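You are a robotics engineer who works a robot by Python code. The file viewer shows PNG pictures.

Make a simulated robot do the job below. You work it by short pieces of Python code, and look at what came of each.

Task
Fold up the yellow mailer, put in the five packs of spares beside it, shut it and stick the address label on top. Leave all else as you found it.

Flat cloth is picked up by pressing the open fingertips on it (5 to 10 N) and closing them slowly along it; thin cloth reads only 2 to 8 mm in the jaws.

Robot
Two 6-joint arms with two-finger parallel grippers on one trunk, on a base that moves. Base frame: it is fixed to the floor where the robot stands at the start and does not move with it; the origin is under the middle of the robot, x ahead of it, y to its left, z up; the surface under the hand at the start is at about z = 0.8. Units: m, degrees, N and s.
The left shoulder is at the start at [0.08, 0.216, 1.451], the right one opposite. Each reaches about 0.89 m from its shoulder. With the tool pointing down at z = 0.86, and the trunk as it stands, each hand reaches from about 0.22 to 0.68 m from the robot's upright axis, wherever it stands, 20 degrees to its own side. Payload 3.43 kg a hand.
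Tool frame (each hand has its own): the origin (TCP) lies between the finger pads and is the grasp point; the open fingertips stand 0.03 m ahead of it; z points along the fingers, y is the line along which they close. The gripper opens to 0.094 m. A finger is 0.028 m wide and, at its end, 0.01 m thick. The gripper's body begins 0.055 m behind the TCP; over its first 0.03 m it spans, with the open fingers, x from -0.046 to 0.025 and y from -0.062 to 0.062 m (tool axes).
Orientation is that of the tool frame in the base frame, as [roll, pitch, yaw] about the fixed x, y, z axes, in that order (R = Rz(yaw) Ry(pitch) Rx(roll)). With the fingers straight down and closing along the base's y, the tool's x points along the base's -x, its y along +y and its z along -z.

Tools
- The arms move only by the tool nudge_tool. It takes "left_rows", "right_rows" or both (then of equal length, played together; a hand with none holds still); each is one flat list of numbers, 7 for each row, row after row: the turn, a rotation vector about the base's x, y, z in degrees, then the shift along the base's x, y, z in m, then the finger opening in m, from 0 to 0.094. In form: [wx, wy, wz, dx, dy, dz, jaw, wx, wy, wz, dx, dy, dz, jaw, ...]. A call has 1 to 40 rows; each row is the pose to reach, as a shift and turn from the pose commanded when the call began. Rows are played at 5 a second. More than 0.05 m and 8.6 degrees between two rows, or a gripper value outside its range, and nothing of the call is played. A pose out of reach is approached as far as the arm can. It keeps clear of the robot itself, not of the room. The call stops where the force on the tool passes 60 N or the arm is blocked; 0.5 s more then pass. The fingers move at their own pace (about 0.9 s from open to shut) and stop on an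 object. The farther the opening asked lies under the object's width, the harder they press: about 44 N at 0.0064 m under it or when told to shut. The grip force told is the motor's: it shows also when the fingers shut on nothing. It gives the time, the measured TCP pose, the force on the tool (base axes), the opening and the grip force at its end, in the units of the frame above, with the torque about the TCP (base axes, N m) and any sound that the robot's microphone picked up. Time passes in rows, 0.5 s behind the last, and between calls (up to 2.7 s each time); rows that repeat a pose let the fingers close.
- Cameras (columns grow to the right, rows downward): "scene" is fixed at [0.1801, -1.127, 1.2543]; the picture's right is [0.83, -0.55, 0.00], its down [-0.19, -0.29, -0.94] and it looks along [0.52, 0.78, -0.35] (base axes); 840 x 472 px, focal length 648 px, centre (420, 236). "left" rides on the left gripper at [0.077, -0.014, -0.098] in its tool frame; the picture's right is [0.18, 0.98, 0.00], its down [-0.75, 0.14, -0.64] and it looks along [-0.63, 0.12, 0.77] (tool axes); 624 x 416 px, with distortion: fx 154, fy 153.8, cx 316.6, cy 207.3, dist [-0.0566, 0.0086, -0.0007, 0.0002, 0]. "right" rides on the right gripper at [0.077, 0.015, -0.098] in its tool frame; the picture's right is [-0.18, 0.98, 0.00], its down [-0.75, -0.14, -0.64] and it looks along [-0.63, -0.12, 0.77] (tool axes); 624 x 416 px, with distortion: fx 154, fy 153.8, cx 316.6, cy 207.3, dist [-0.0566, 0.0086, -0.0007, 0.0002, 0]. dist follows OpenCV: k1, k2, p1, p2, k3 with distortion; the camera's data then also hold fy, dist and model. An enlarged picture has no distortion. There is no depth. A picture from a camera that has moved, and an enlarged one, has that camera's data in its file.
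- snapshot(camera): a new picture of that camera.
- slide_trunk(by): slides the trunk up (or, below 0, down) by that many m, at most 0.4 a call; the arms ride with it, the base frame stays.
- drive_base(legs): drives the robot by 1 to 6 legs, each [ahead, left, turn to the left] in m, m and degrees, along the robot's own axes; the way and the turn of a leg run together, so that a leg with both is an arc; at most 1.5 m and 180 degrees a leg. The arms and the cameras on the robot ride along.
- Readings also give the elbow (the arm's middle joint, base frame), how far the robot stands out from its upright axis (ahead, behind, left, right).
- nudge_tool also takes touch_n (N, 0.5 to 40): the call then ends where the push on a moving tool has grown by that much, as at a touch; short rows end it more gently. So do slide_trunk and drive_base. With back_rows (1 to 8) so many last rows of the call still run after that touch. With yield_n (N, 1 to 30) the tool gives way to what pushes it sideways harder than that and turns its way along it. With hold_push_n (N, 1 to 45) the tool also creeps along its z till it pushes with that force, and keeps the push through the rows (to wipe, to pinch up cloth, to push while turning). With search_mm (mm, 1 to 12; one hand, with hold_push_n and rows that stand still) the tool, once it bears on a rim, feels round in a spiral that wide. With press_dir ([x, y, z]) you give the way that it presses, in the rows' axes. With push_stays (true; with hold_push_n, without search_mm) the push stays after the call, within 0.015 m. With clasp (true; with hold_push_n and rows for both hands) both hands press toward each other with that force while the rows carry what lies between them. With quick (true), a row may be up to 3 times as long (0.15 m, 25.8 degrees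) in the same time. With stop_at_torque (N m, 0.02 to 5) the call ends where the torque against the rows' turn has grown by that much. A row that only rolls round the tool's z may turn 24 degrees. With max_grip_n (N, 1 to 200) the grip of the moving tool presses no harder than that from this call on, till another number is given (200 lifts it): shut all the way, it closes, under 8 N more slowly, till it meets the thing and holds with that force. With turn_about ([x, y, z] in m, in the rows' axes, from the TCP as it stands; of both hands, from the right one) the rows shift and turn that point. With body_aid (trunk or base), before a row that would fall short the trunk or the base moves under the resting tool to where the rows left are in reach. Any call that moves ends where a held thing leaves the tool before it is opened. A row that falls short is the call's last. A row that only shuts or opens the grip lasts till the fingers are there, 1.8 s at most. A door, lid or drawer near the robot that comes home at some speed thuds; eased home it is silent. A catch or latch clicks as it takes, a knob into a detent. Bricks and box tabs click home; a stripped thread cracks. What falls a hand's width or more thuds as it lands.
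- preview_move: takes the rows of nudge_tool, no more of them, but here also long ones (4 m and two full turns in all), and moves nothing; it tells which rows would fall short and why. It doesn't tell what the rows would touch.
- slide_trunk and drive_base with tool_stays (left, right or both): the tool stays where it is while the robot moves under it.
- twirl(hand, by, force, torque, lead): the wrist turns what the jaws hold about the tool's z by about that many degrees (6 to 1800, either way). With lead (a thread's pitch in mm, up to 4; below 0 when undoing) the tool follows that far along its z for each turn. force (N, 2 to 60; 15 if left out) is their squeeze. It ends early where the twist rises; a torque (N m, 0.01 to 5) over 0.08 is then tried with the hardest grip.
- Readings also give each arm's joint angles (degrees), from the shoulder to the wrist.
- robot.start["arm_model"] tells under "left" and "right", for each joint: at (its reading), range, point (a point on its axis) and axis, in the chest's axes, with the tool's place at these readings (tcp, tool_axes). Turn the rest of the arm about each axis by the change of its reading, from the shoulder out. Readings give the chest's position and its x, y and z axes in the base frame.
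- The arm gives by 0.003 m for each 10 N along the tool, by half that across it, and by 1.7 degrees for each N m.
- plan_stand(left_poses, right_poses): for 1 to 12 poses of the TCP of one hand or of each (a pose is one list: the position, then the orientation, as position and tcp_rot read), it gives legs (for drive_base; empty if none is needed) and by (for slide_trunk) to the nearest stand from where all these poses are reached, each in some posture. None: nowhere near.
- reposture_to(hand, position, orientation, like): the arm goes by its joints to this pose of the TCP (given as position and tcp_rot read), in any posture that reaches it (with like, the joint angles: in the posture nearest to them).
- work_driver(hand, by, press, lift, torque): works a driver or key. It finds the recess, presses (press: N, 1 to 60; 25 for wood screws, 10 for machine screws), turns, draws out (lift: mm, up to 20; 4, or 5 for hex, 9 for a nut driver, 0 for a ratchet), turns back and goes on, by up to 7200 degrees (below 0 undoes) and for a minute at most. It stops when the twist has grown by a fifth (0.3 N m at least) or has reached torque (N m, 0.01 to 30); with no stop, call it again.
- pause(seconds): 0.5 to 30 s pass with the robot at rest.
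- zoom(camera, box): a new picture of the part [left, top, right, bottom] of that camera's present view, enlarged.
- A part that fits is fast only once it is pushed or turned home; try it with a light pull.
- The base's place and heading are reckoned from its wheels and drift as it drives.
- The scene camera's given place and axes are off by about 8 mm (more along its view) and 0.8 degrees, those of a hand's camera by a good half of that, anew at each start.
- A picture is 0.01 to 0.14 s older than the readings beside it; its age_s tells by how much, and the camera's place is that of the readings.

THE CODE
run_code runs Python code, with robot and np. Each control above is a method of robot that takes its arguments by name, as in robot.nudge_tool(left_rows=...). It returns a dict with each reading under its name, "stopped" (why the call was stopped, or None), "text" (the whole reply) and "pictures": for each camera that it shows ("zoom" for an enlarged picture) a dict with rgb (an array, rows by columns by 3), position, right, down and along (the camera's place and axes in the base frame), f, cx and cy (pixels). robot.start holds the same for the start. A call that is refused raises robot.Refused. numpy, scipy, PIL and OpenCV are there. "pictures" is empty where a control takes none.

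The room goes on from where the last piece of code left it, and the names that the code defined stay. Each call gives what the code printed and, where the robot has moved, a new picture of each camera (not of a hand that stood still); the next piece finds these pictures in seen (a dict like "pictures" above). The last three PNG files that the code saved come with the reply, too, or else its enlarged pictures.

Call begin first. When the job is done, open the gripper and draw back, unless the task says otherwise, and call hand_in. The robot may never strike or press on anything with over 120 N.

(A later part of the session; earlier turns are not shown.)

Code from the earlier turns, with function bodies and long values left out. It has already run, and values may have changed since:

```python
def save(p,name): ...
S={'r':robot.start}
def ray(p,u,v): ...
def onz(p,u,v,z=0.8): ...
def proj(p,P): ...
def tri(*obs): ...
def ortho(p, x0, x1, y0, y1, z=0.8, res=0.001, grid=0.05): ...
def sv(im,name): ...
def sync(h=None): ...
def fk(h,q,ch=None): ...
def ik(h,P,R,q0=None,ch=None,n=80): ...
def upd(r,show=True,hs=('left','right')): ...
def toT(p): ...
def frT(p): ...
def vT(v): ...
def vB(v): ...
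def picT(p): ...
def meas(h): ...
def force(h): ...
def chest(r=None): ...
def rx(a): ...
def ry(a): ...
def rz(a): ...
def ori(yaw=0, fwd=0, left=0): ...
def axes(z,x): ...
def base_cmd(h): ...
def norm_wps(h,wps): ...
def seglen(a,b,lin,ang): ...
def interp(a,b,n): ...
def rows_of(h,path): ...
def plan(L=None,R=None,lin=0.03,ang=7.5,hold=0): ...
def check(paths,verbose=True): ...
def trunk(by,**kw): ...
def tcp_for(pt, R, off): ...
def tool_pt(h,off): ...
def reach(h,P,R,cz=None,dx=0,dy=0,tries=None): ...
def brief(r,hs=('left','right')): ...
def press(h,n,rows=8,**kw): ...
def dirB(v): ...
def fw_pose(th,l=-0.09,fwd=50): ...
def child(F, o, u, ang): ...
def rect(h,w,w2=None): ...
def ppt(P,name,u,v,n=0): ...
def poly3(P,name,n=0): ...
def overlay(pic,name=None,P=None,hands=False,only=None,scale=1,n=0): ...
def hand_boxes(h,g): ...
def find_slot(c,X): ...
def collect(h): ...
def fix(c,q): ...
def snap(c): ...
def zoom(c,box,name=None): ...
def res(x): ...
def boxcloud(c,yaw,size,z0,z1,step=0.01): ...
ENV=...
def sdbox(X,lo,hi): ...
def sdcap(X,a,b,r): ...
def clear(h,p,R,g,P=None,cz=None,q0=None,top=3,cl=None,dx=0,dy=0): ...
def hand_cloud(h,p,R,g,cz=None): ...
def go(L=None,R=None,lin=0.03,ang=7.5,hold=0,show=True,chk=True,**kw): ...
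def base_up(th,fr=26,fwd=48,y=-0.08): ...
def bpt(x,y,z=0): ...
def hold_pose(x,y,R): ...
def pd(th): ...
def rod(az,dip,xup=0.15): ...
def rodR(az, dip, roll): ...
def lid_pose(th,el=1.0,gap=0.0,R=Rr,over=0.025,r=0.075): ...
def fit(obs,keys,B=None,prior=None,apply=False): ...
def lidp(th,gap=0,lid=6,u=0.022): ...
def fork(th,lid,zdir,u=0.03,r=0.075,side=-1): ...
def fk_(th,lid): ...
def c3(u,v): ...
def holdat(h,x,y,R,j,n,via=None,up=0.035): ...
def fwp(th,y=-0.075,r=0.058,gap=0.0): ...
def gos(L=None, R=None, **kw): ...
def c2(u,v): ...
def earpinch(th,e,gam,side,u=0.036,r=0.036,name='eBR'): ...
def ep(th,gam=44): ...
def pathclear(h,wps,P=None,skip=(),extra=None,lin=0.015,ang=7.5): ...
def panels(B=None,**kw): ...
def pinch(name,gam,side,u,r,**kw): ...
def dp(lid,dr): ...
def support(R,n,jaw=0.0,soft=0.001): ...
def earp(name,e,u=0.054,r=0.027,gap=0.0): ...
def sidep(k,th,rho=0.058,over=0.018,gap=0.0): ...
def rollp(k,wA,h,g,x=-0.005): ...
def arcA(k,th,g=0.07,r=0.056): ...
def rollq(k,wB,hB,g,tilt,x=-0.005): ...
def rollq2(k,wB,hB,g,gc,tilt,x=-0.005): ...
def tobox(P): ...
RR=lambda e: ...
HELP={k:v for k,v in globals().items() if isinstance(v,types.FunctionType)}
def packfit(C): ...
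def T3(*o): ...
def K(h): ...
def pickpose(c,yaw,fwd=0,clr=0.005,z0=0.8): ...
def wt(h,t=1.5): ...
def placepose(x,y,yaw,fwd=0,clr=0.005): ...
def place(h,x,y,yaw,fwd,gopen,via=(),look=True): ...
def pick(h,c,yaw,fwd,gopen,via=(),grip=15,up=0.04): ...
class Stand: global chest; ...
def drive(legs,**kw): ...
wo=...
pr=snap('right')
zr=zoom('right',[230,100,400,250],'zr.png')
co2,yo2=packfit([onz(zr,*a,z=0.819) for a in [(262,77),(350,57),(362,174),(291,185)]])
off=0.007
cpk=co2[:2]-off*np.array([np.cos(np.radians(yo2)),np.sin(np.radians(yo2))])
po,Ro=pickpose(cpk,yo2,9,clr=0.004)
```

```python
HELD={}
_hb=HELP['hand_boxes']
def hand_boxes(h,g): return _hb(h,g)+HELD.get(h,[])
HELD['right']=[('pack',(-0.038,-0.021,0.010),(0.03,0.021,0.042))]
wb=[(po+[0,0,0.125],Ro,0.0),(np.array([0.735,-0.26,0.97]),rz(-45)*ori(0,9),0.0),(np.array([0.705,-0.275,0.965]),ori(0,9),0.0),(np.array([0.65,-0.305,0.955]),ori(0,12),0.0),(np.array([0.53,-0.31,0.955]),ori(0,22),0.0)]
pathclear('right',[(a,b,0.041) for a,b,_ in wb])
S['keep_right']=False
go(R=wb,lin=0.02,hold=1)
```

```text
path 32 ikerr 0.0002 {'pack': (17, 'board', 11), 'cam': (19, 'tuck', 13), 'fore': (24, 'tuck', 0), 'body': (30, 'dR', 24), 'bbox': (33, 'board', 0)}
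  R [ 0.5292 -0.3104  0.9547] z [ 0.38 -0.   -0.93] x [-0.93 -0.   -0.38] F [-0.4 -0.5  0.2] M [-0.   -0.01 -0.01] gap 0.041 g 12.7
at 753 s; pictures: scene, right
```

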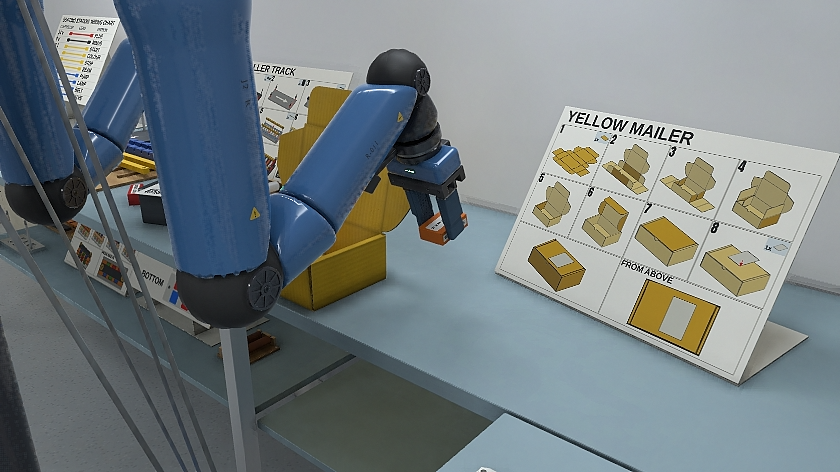

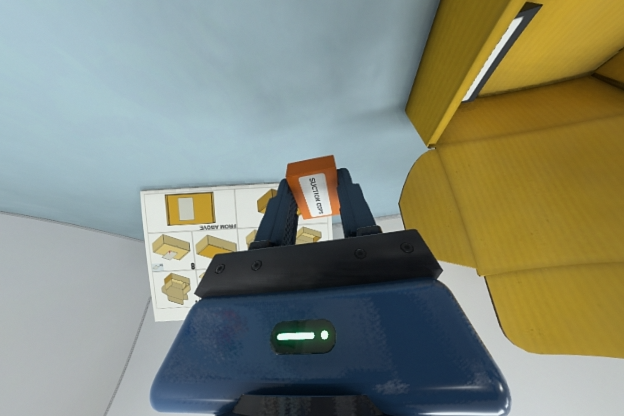

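```python
trunk(0.10,tool_stays='right')
HELD.clear()
place('right',0.029,-0.002,0,9,0.049,via=[(np.array([0.48,-0.20,0.95]),ori(0,12),0.0)])
pr=snap('right'); overlay(pr,'pr_o.png',scale=2)
```

```text
L [0.5117 0.2591 1.1093] z [ 0.47  0.33 -0.82] x [-0.67 -0.47 -0.58] F [1.3 0.5 0.5] M [-0.01 -0.01  0.  ] gap 0.0452 g 0.0
  R [ 0.53   -0.3107  0.9539] z [ 0.38 -0.   -0.93] x [-0.93 -0.   -0.38] F [0.2 0.3 0.3] M [-0.02  0.03  0.01] gap 0.041 g 12.7
  travel [-0.789, 0.051] chest [ 0.0892 -0.1315  1.4554]
  path 26 ikerr 0.0002 {'f': (17, 'base', 25), 'bbox': (22, 'lid', 25), 'body': (31, 'lid', 25), 'F': (39, 'back', 25)}
  R [ 0.5107 -0.053   0.8536] z [ 0.15 -0.   -0.99] x [-0.99  0.01 -0.15] F [-0.1  0.4 -0.5] M [-0.01 -0.02  0.01] gap 0.041 g 12.4
  R [ 0.5103 -0.0537  0.8383] z [ 0.15 -0.   -0.99] x [-0.99  0.01 -0.15] F [-1.  -0.6  0.7] M [ 0.03  0.04 -0.01] gap 0.041 g 12.4
  STOPPED stopped in row 8 (right hand): the force on the tool changed by as much as was asked; the commanded pose now l
  R [ 0.5105 -0.0537  0.8387] z [ 0.15 -0.   -0.99] x [-0.99  0.01 -0.15] F [-0.1 -0.7  0.8] M [-0.01 -0.02  0.  ] gap 0.049 g 0.0
  R [ 0.5128 -0.0531  0.9445] z [ 0.15 -0.   -0.99] x [-0.99  0.01 -0.15] F [-0.3 -0.1  0. ] M [ 0.04 -0.01  0.03] gap 0.049 g 0.0
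at 768 s; pictures: scene, right, left, pr_o.png
```

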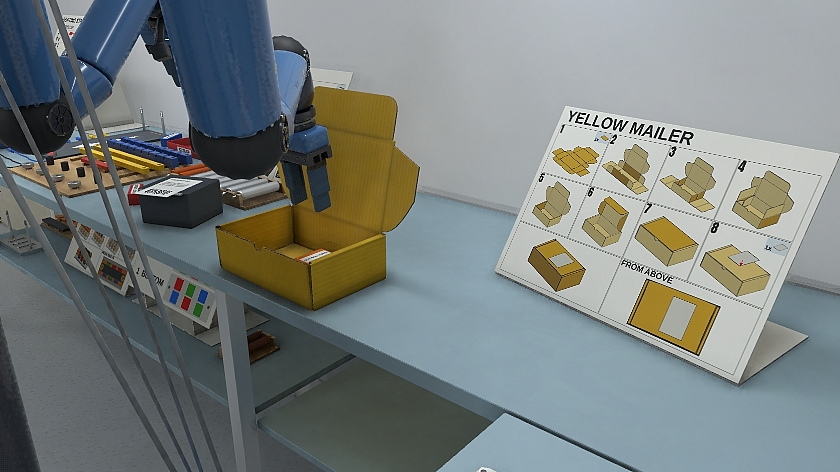

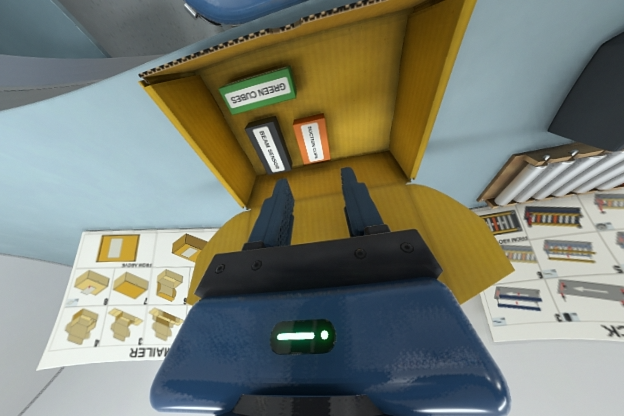

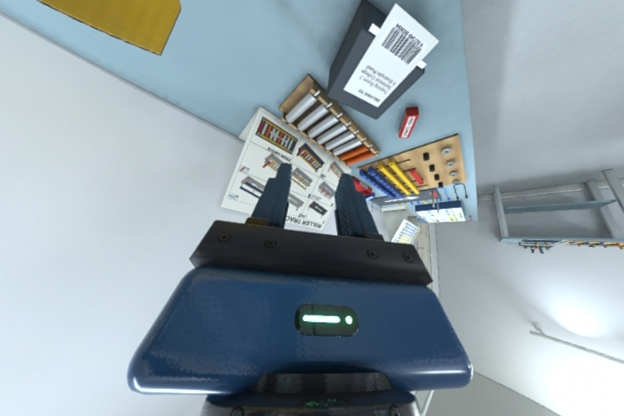

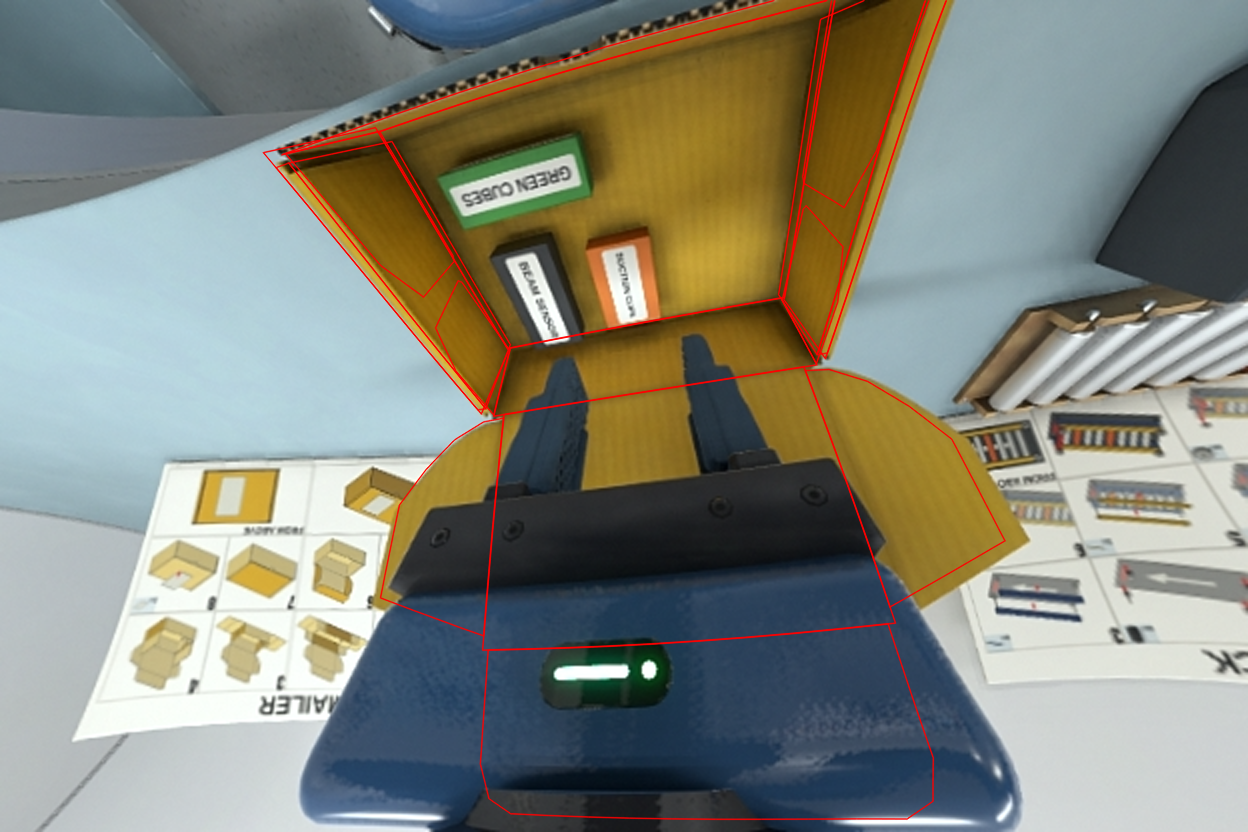

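```python
go(R=[(np.array([0.48,-0.12,0.99]),ori(0,20),0.055),(np.array([0.50,-0.33,1.06]),ori(0,30),0.055)],L=[(np.array([0.52,0.12,1.11]),rz(5)*ori(0,35),0.055)],hold=1,show=False)
drive([[-0.09,0,0],[0,0.45,0]])
pl=snap('left'); pr=snap('right'); overlay(pr,'pr_o.png',scale=2); overlay(pl,'pl_o.png',scale=2)
```

```text
L [0.4245 0.5684 1.1107] z [ 0.57  0.06 -0.82] x [-0.81 -0.08 -0.57] F [-0.1  0.3  0.2] M [-0.   -0.01 -0.05] gap 0.0552 g 0.1
  R [0.407  0.1209 1.0585] z [ 0.5   0.   -0.86] x [-0.86 -0.01 -0.5 ] F [-0.1  0.1 -0.2] M [ 0.02 -0.05 -0.01] gap 0.0551 g 0.1
  base T [-0.007  0.308] hd 0.4 chest [-0.005  0.315  1.456]
at 776 s; pictures: scene, right, left, pr_o.png, pl_o.png
```

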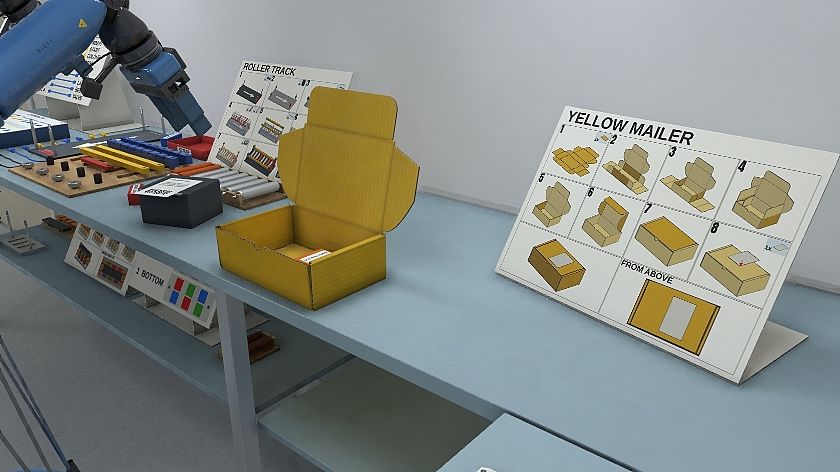

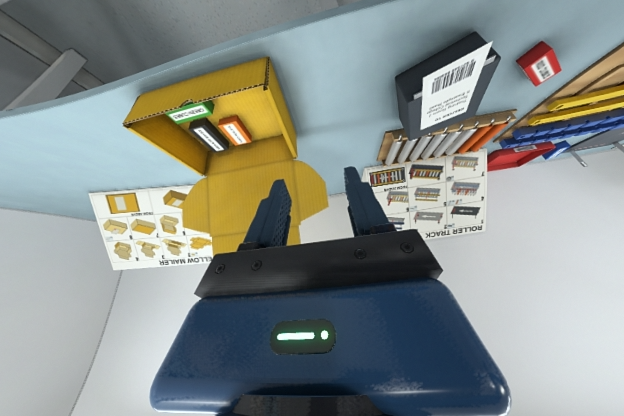

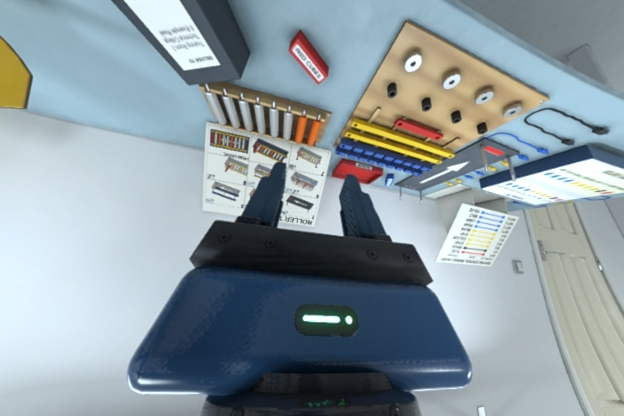

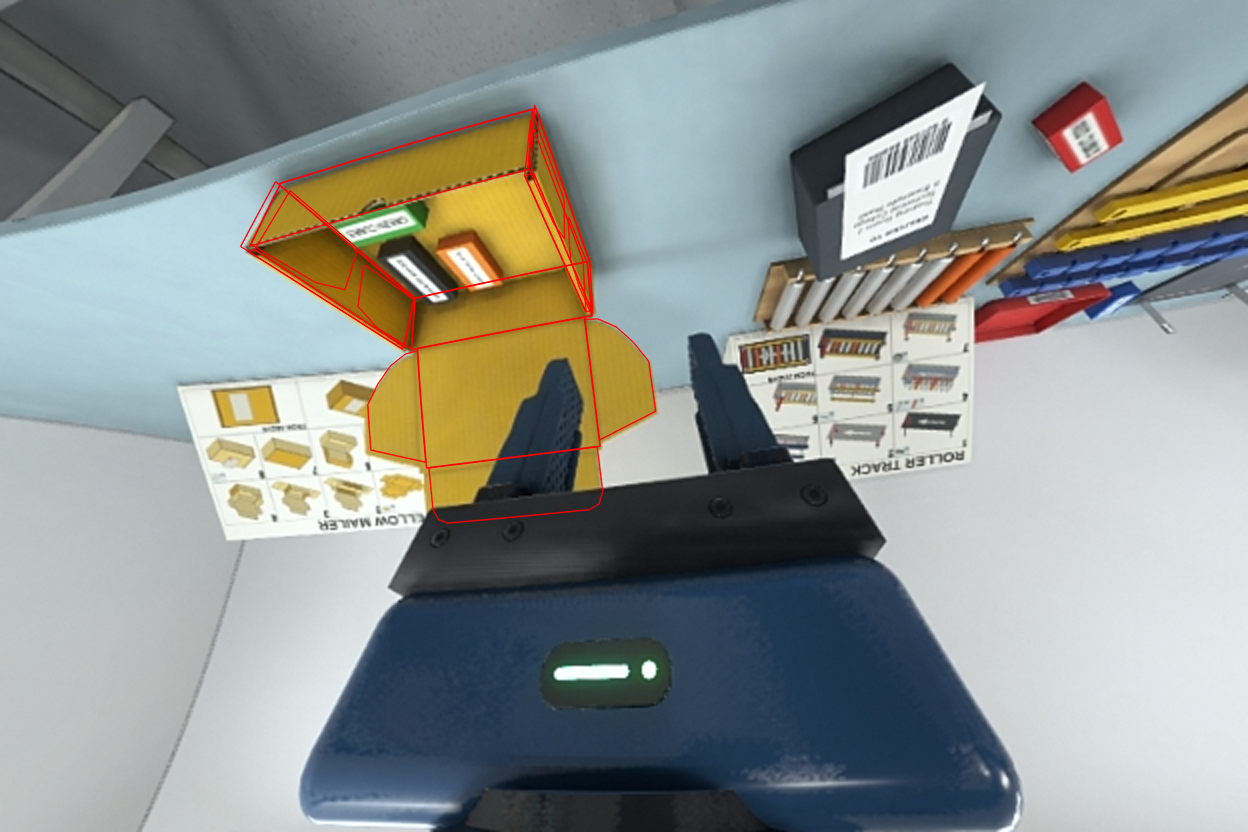

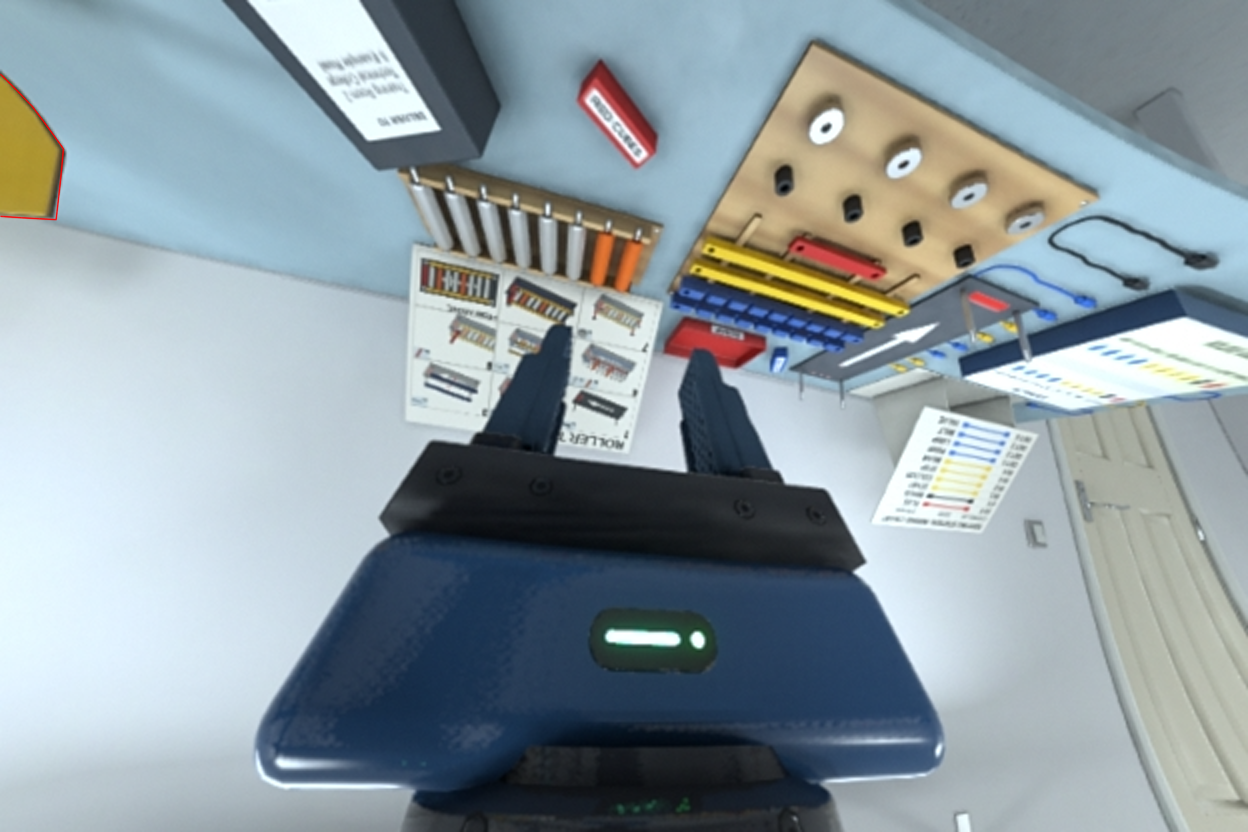

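```python
zb1=zoom('left',[350,150,440,210],'zb1.png'); zr1=zoom('left',[265,15,355,95],'zr1.png'); zr2=zoom('right',[495,30,585,100],'zr2.png')
```

```text
at 776 s; pictures: zb1.png, zr1.png, zr2.png
```

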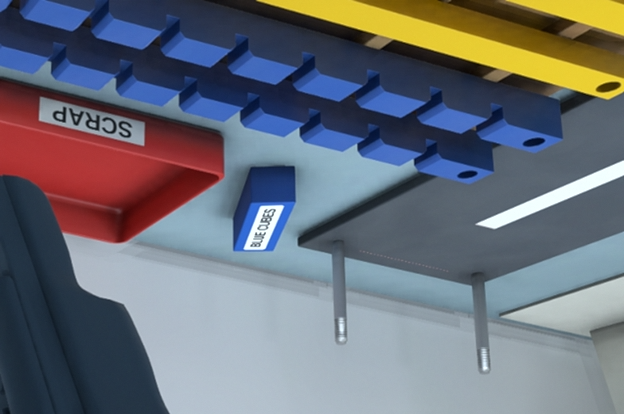

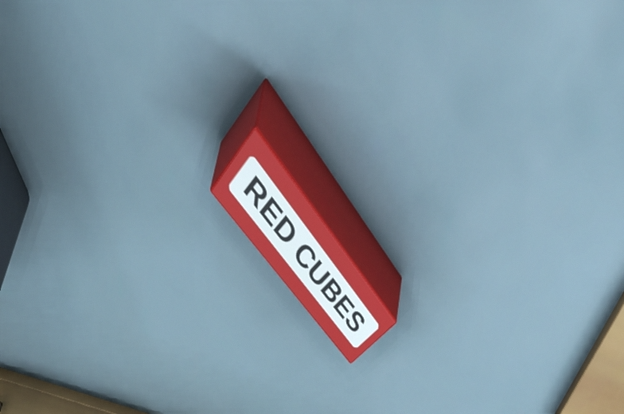

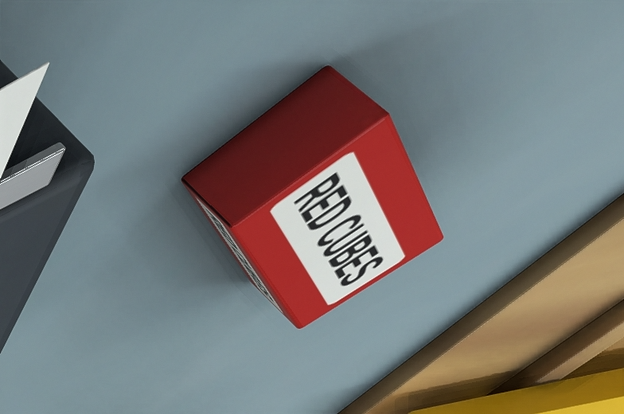

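```python
cr,yr=packfit([onz(zr1,*a,z=0.827) for a in [(210,188),(256,126),(396,320),(351,363)]])
cr2,yr2=packfit([onz(zr2,*a,z=0.827) for a in [(231,227),(389,114),(443,237),(299,328)]])
cbl,ybl=packfit([onz(zb1,*a,z=0.827) for a in [(250,203),(295,202),(273,251),(234,250)]])
print('plate corner',np.round(onz(zb1,299,240,z=0.803),3),'pins',np.round(onz(zb1,338,245,z=0.808),3),np.round(onz(zb1,478,277,z=0.808),3),'wall',np.round(onz(zb1,250,268,z=0.8),3),np.round(onz(zb1,590,338,z=0.8),3))
print('tray',np.round(onz(zb1,222,180,z=0.835),3),np.round(onz(zb1,120,243,z=0.835),3))
sv(ortho(pl,0.35,1.0,0.35,1.35,z=0.81,res=0.001),'o.png')
```

```text
c [0.5058 0.5474 0.827 ] len 0.0775 wid 0.0263 yaw 57.7 58.2
c [0.507  0.5433 0.827 ] len 0.0758 wid 0.0264 yaw 57.5 58.4
c [0.8518 1.0016 0.827 ] len 0.0777 wid 0.0267 yaw 30.8 27.5
plate corner [0.897 1.072 0.803] pins [0.883 1.094 0.808] [0.882 1.223 0.808] wall [0.963 1.082 0.8  ] [0.953 1.426 0.8  ]
tray [0.795 0.925 0.835] [0.903 0.923 0.835]
at 776 s; pictures: o.png
```

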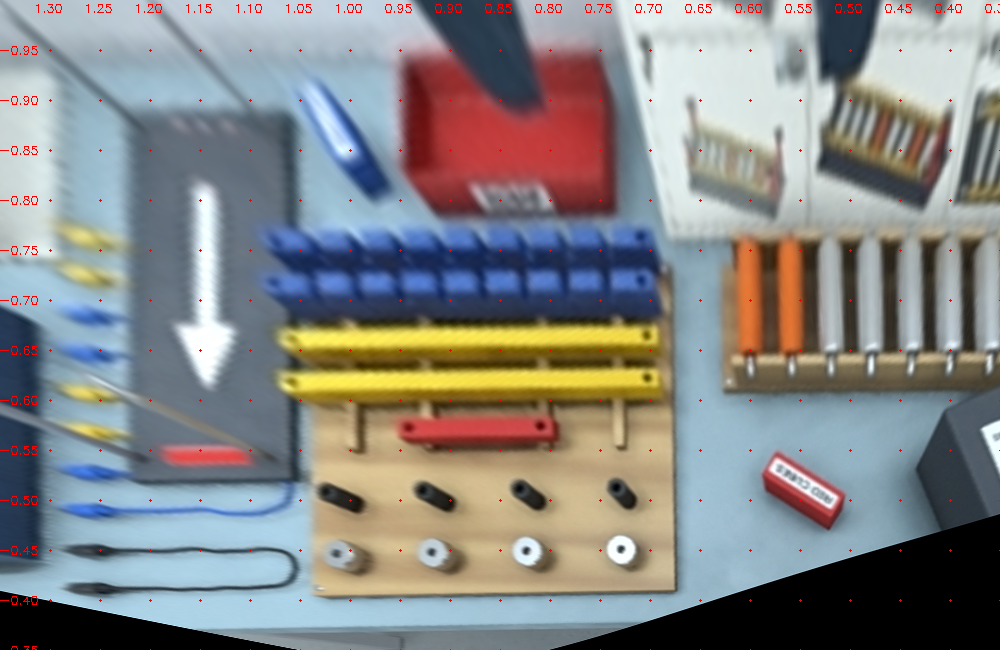

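```python
drive([[0,0.43,0]])
p,R=pickpose(cr,57.8)
go(R=[(p+[0,0,0.12],R,0.055)],hold=1)
zr1=zoom('right',[250,80,390,210],'zr1.png')
```

```text
L [0.4244 0.9789 1.1106] z [ 0.57  0.06 -0.82] x [-0.81 -0.08 -0.58] F [-0.1 -0.2 -0.2] M [-0.02  0.02  0.  ] gap 0.0552 g 0.0
  R [0.4049 0.5312 1.0579] z [ 0.5   0.   -0.86] x [-0.86 -0.01 -0.5 ] F [ 0.   0.1 -0.7] M [ 0.04 -0.    0.02] gap 0.0551 g 0.0
  base T [-0.002  0.728] hd 0.3 chest [-0.005  0.726  1.455]
  R [0.5032 0.5486 0.9553] z [ 0. -0. -1.] x [-0.53 -0.85  0.  ] F [-0.5  0.5 -0.7] M [ 0.01 -0.    0.02] gap 0.0551 g 0.1
at 781 s; pictures: scene, right, left, zr1.png
```

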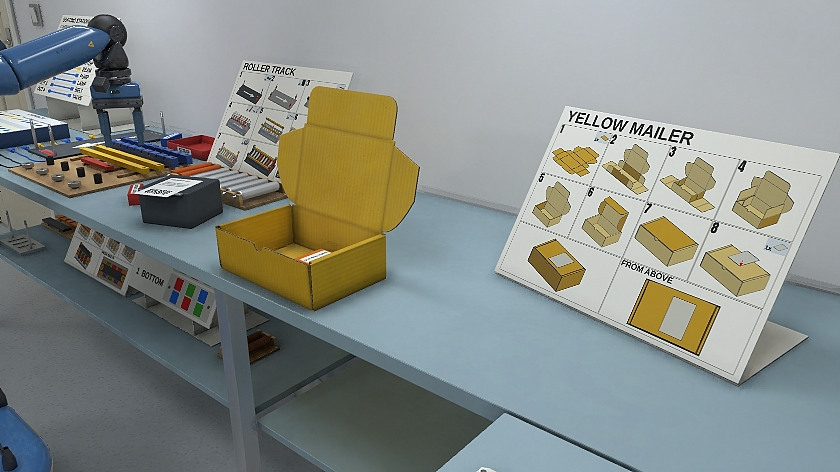

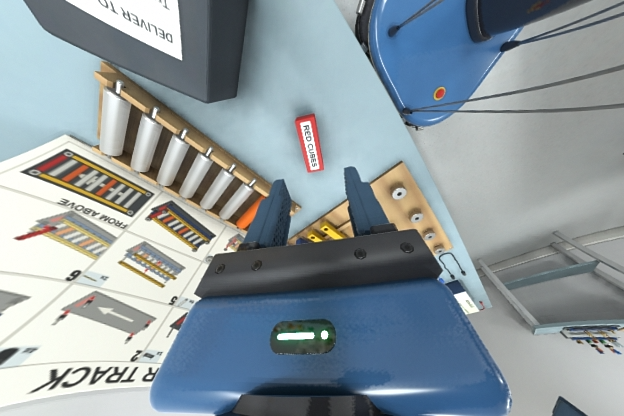

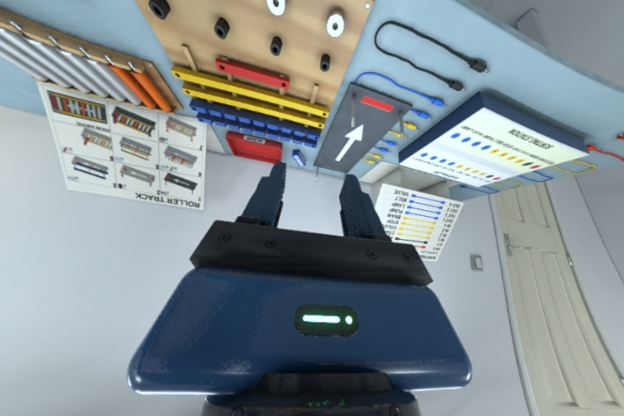

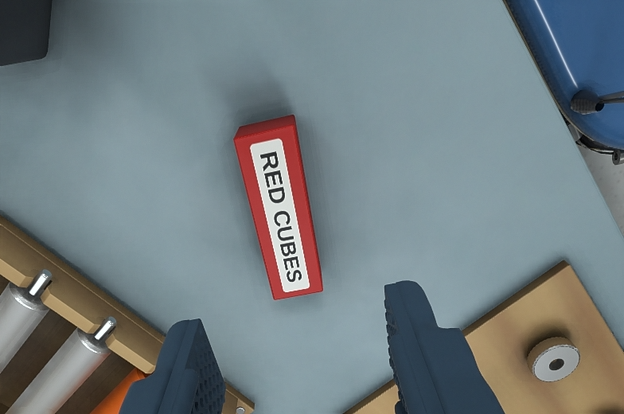

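```python
cr,yr=packfit([onz(zr1,*a,z=0.827) for a in [(234,139),(296,125),(323,291),(274,299)]])
pick('right',cr,yr,0,0.055,up=0.06)
```

```text
c [0.5067 0.5419 0.827 ] len 0.0772 wid 0.0268 yaw 57.2 57.3
  path 9 ikerr 0.0002 {'f': (5, 'table', 8), 'F': (30, 'table', 8), 'cam': (61, 'disp', 8), 'body': (62, 'disp', 8)}
  R [0.5076 0.5436 0.8359] z [ 0.01 -0.   -1.  ] x [-0.54 -0.84 -0.  ] F [-0.1  0.8  0.6] M [0.   0.   0.01] gap 0.0551 g 0.1
  R [0.5065 0.5415 0.8951] z [-0.  0. -1.] x [-0.54 -0.84 -0.  ] F [ 0.3 -0.4 -0.2] M [ 0.01 -0.   -0.01] gap 0.0262 g 13.2
at 788 s; pictures: scene, right
```

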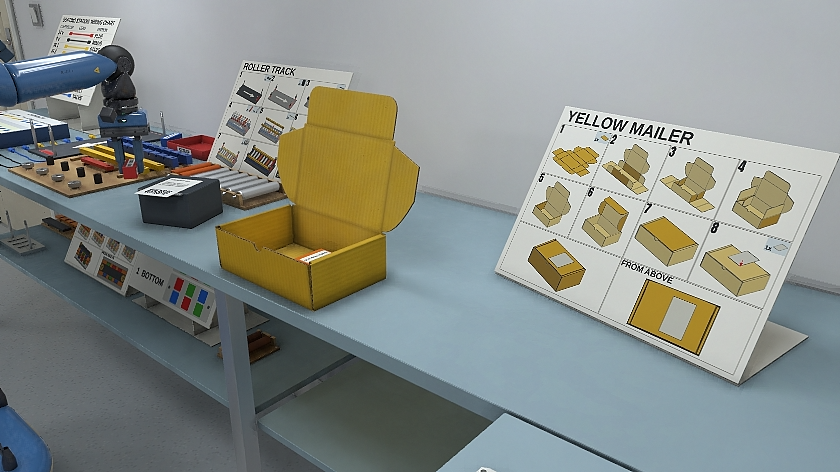

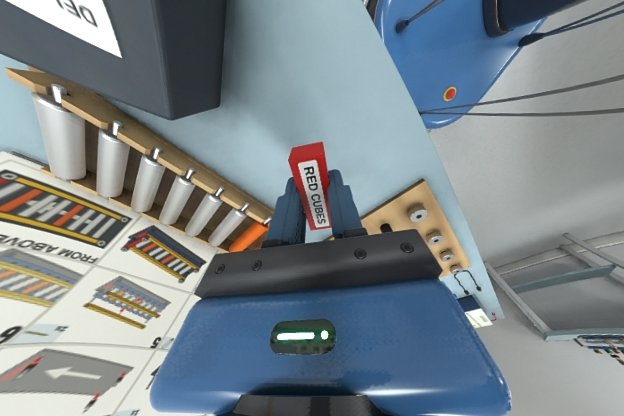

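```python
go(R=[(np.array([0.48,0.53,0.98]),ori(50,12),0.0),(np.array([0.43,0.50,1.08]),ori(40,32),0.0)],hold=1)
zb2=zoom('left',[215,105,365,205],'zb2.png')
```

```text
R [0.4301 0.5001 1.0789] z [ 0.53  0.   -0.85] x [-0.64 -0.65 -0.41] F [-0.7  0.2 -0.7] M [ 0.03 -0.01  0.01] gap 0.0262 g 13.1
at 790 s; pictures: scene, right, zb2.png
```

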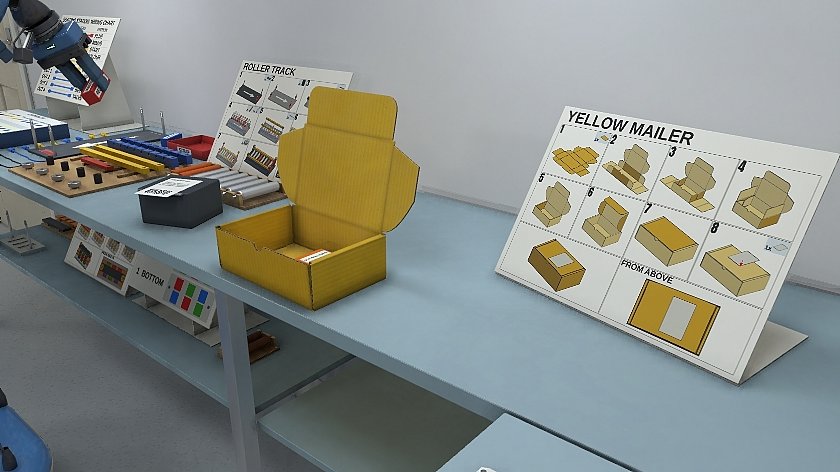

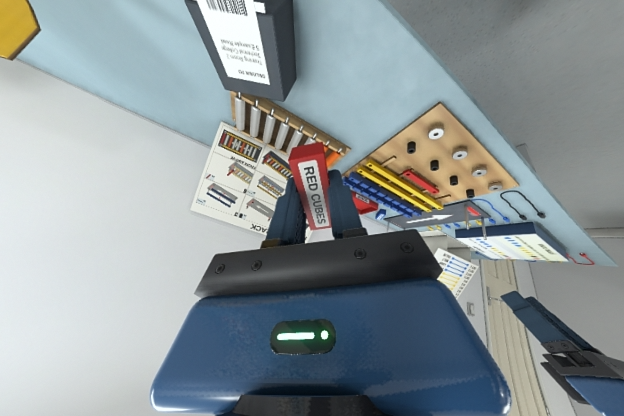

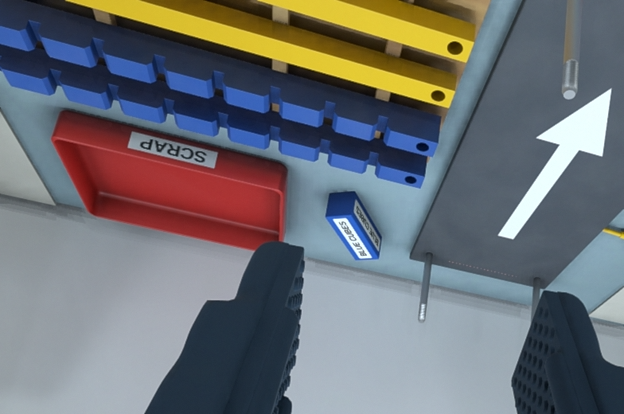

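```python
for nm,a,b in[('rail hole',(467,174),(410,180)),('rail2 hole',(534,142),(422,147)),('pin top',(341,343),(421,321)),('tray c',(222,178),(286,190)),('blue',(273,251),(372,259)),('blue',(250,203),(326,216))]:
    X,e=tri((zb1,*a),(zb2,*b)); print(nm,np.round(X,3),e)
cbl,ybl=packfit([onz(zb2,*a,z=0.827) for a in [(326,216),(351,214),(377,258),(356,260)]])
ENV['rails']=boxcloud((0.645,0.865),0,(0.21,0.36),0.8,0.852)
ENV['tray']=boxcloud((0.85,0.825),0,(0.125,0.21),0.8,0.84)
ENV['pins']=np.vstack([boxcloud(c,0,(0.01,0.01),0.8,0.90) for c in[(0.883,1.085),(0.883,1.21),(0.54,1.08),(0.54,1.21)]])
ENV['wall']=np.array([[0.955,l,z] for l in np.arange(0.7,1.3,0.02) for z in np.arange(0.8,1.4,0.02)])
for a,l,cz in[(0.1,0.728,1.34),(0.12,0.728,1.34),(0.1,0.728,1.30)]:
    with Stand(a,l,0,cz):
        for tl in(14,18,22):
            p,R=pickpose(cbl,ybl,tl); print((a,l,cz),tl,clear('left',p,R,0.05,top=5))
```

```text
rail hole [0.71  1.018 0.849] [0.0004, 0.0004]
rail2 hole [0.67  1.017 0.849] [0.0004, 0.0004]
pin top [0.859 1.07  0.896] [0.0011, 0.0011]
tray c [0.79  0.923 0.833] [0.0027, 0.0027]
blue [0.855 1.012 0.841] [0.0001, 0.0001]
blue [0.813 0.96  0.833] [0.0013, 0.0013]
c [0.8478 0.9904 0.827 ] len 0.0779 wid 0.0249 yaw 29.1 32.3
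(0.1, 0.728, 1.34) 14 (np.float64(0.0109), [2, 54, 0, 22, -7, -63, 30], {'f': (5, 'table'), 'F': (14, 'tray'), 'cam': (41, 'rails'), 'body': (43, 'tray'), 'bbox': (57, 'pins')})
(0.1, 0.728, 1.34) 18 (np.float64(0.0011), [1, 57, 0, 12, -10, -54, 33], {'f': (5, 'table'), 'F': (13, 'tray'), 'cam': (33, 'rails'), 'body': (41, 'tray'), 'house': (59, 'rails')})
(0.1, 0.728, 1.34) 22 (np.float64(0.0), [1, 48, 0, 30, -12, -60, 33], {'f': (5, 'table'), 'F': (12, 'tray'), 'cam': (24, 'rails'), 'body': (38, 'tray'), 'house': (54, 'rails')})
(0.12, 0.728, 1.34) 14 (np.float64(0.0001), [2, 50, 0, 28, -7, -66, 29], {'f': (5, 'table'), 'F': (14, 'tray'), 'cam': (41, 'rails'), 'body': (43, 'tray'), 'bbox': (57, 'pins')})
(0.12, 0.728, 1.34) 18 (np.float64(0.0001), [1, 45, 0, 38, -9, -67, 30], {'f': (5, 'table'), 'F': (13, 'tray'), 'cam': (33, 'rails'), 'body': (41, 'tray'), 'house': (59, 'rails')})
(0.12, 0.728, 1.34) 22 (np.float64(0.0002), [1, 41, 0, 44, -11, -66, 31], {'f': (5, 'table'), 'F': (12, 'tray'), 'cam': (24, 'rails'), 'body': (38, 'tray'), 'house': (54, 'rails')})
(0.1, 0.728, 1.3) 14 (np.float64(0.0002), [2, 55, 0, 26, -7, -69, 29], {'f': (5, 'table'), 'F': (14, 'tray'), 'cam': (41, 'rails'), 'body': (43, 'tray'), 'bbox': (57, 'pins')})
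(0.1, 0.728, 1.3) 18 (np.float64(0.0001), [1, 49, 0, 37, -9, -70, 30], {'f': (5, 'table'), 'F': (13, 'tray'), 'cam': (33, 'rails'), 'body': (41, 'tray'), 'house': (59, 'rails')})
(0.1, 0.728, 1.3) 22 (np.float64(0.0002), [1, 45, 0, 44, -11, -70, 31], {'f': (5, 'table'), 'F': (12, 'tray'), 'cam': (24, 'rails'), 'body': (38, 'tray'), 'house': (54, 'rails')})
at 790 s; pictures: none, as the robot has not moved
```

```python
drive([[0.10,0,0]])
trunk(-0.09)
p,R=pickpose(cbl,30,16)
w=[(np.array([0.66,0.96,1.02]),ori(15,25),0.045),(p+[-0.02,-0.01,0.12],R,0.045)]
go(L=w[:1],R=[(np.array([0.57,0.52,1.02]),ori(40,32),0.0)],show=False)
trunk(1.31-chest()[0][2])
pathclear('left',w[1:]); go(L=w[1:],hold=1)
zb3=zoom('left',[250,80,390,210],'zb3.png')
```

```text
L [0.5214 0.9824 1.1106] z [ 0.57  0.06 -0.82] x [-0.81 -0.08 -0.58] F [0.9 0.5 0.2] M [0.02 0.   0.01] gap 0.0552 g 0.1
  R [0.5294 0.5022 1.0811] z [ 0.53  0.   -0.85] x [-0.64 -0.65 -0.41] F [-0.6  0.6  0.4] M [ 0.03 -0.01 -0.02] gap 0.0262 g 13.0
  base T [0.095 0.729] hd 0.3 chest [0.093 0.728 1.456]
  L [0.5248 0.9841 1.0202] z [ 0.57  0.06 -0.82] x [-0.82 -0.08 -0.57] F [-0.4 -0.3  0.6] M [-0.02 -0.    0.  ] gap 0.0552 g 0.2
  R [0.5315 0.5015 0.99  ] z [ 0.53  0.   -0.85] x [-0.64 -0.65 -0.4 ] F [-0.2 -0.2 -1.1] M [ 0.02  0.01 -0.01] gap 0.0262 g 13.4
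  travel [-0.697, 0.143] chest [0.0951 0.7287 1.3641]
  L [0.6602 0.9594 0.9676] z [ 0.42  0.   -0.91] x [-0.88 -0.26 -0.41] F [0.3 0.3 0.6] M [-0.03  0.02 -0.01] gap 0.0449 g 0.0
  R [0.5696 0.5204 0.9659] z [ 0.53 -0.   -0.85] x [-0.65 -0.65 -0.4 ] F [-0.9 -0.9 -0.5] M [-0.01 -0.04 -0.02] gap 0.0262 g 13.1
  travel [-0.642, 0.198] chest [0.0968 0.7295 1.3133]
  path 11 ikerr 0 {'f': (74, 'rails', 5), 'body': (81, 'wall', 10), 'bbox': (85, 'wall', 10), 'house': (92, 'wall', 10), 'F': (96, 'rails', 7)}
  L [0.8195 0.9758 0.956 ] z [ 0.24  0.14 -0.96] x [-0.83 -0.48 -0.28] F [ 0.2 -1.   0.4] M [ 0.01 -0.03  0.  ] gap 0.0449 g 0.1
at 798 s; pictures: scene, right, left, zb3.png
```

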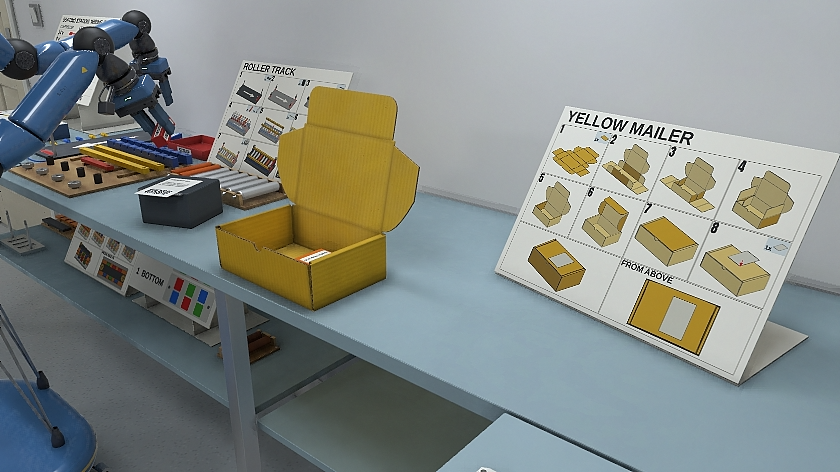

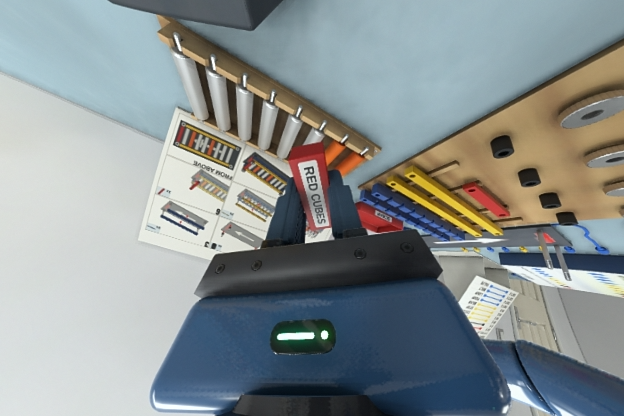

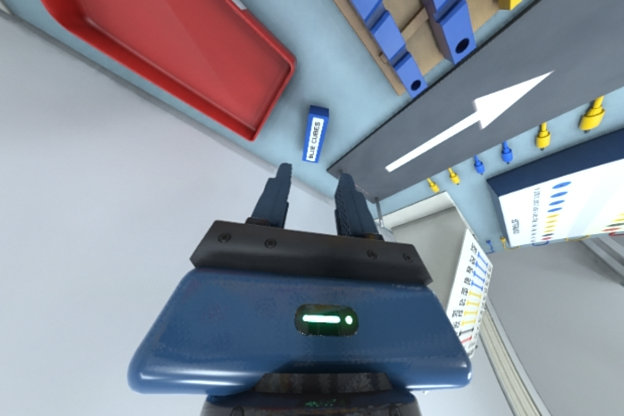

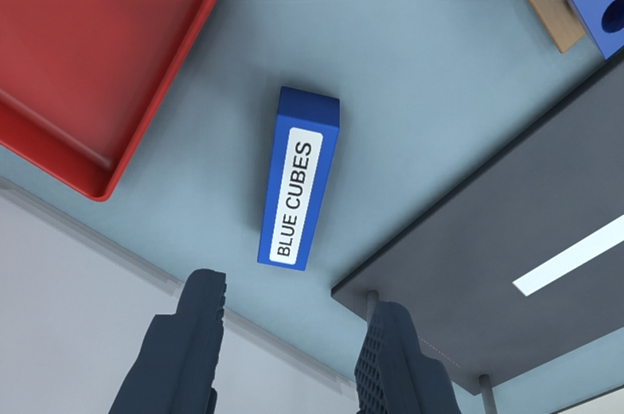

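```python
cbl,ybl=packfit([onz(zb3,*a,z=0.827) for a in [(277,114),(339,127),(304,270),(257,262)]])
print('tray edge',np.round(onz(zb3,215,0,z=0.833),3),np.round(onz(zb3,107,199,z=0.833),3))
p,R=pickpose(cbl,ybl,16)
pathclear('left',[(p+[0,0,0.035],R,0.045),(p,R,0.045)])
go(L=[(p+[0,0,0.04],R,0.045)],lin=0.015,hold=1)
go(L=[(p,R,0.045)],lin=0.008,hold=1,touch_n=5); assert not S['r']['stopped']
go(L=[(p,R,0.0)],hold=7,max_grip_n=15)
go(L=[(p+[0,0,0.05],R,0.0)],lin=0.01,hold=1)
```

```text
c [0.8503 0.9895 0.827 ] len 0.0773 wid 0.0263 yaw 30.0 30.7
tray edge [0.807 0.92  0.833] [0.905 0.92  0.833]
  path 9 ikerr 0.0002 {'f': (5, 'table', 8), 'F': (15, 'tray', 8), 'cam': (37, 'rails', 8), 'body': (42, 'tray', 8), 'bbox': (63, 'wall', 5)}
  L [0.8479 0.9889 0.8777] z [ 0.24  0.14 -0.96] x [-0.83 -0.48 -0.28] F [ 0.7 -0.8  0.4] M [-0.    0.02  0.03] gap 0.0449 g 0.0
  L [0.8456 0.9856 0.8391] z [ 0.24  0.13 -0.96] x [-0.83 -0.48 -0.28] F [0.8 0.4 0.1] M [-0.   -0.01  0.01] gap 0.0449 g 0.1
  L [0.8466 0.9867 0.8378] z [ 0.23  0.14 -0.96] x [-0.83 -0.48 -0.27] F [-0.2 -0.3 -0.7] M [ 0.05 -0.01  0.01] gap 0.0259 g 12.0
  L [0.8453 0.9869 0.8855] z [ 0.24  0.14 -0.96] x [-0.83 -0.48 -0.28] F [-0.3  0.2 -0.8] M [-0.05  0.02  0.05] gap 0.0259 g 12.2
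at 806 s; pictures: scene, left
```

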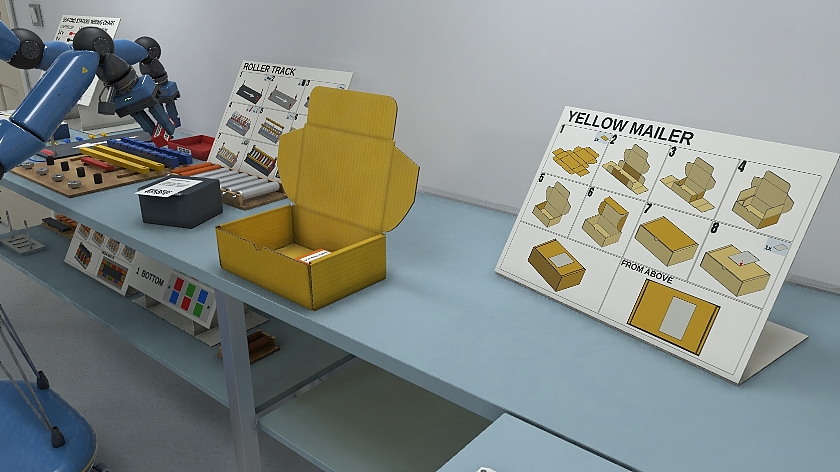

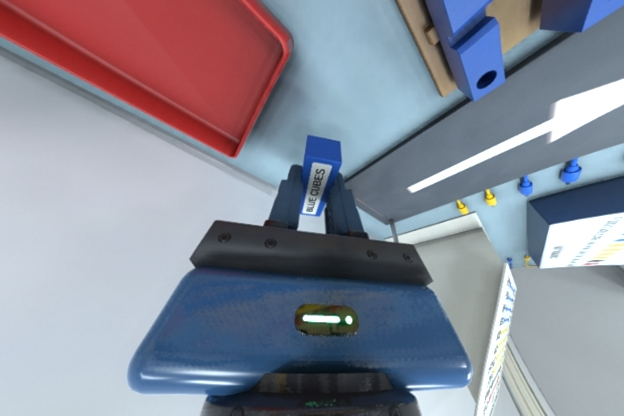

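```python
p,R=meas('left')
go(L=[(p+[0,0,0.08],R,0.0),(np.array([0.66,0.96,0.97]),ori(10,25),0.0)],lin=0.025,show=False)
trunk(1.456-chest()[0][2])
go(L=[(np.array([0.52,0.96,1.07]),ori(0,32),0.0)],R=[(np.array([0.52,0.50,1.07]),ori(40,32),0.0)],show=False)
drive([[-0.095,0,0],[0,-0.77,0]])
pl=snap('left'); pr=snap('right'); overlay(pr,'pr_o.png',scale=2); overlay(pl,'pl_o.png',scale=2)
```

```text
L [0.6609 0.9606 1.1142] z [ 0.42  0.   -0.91] x [-0.89 -0.17 -0.41] F [-0.6 -0.   0.8] M [0.   0.01 0.01] gap 0.0259 g 12.4
  R [0.5705 0.5217 1.1102] z [ 0.53 -0.   -0.85] x [-0.65 -0.65 -0.4 ] F [-0.2 -0.4 -0.4] M [-0.01  0.01  0.01] gap 0.0262 g 12.8
  travel [-0.787, 0.053] chest [0.0956 0.7309 1.4544]
  L [0.4287 0.1884 1.0717] z [ 0.53  0.   -0.85] x [-0.85  0.01 -0.53] F [-0.1 -0.5  0.1] M [0.02 0.05 0.04] gap 0.0259 g 11.6
  R [ 0.4276 -0.2751  1.0689] z [ 0.53  0.   -0.85] x [-0.65 -0.64 -0.41] F [-0.2  0.2 -0.4] M [-0.01  0.03  0.01] gap 0.0262 g 13.0
  base T [ 0.005 -0.04 ] hd -0.1 chest [ 0.003 -0.042  1.455]
at 818 s; pictures: scene, right, left, pr_o.png, pl_o.png
```

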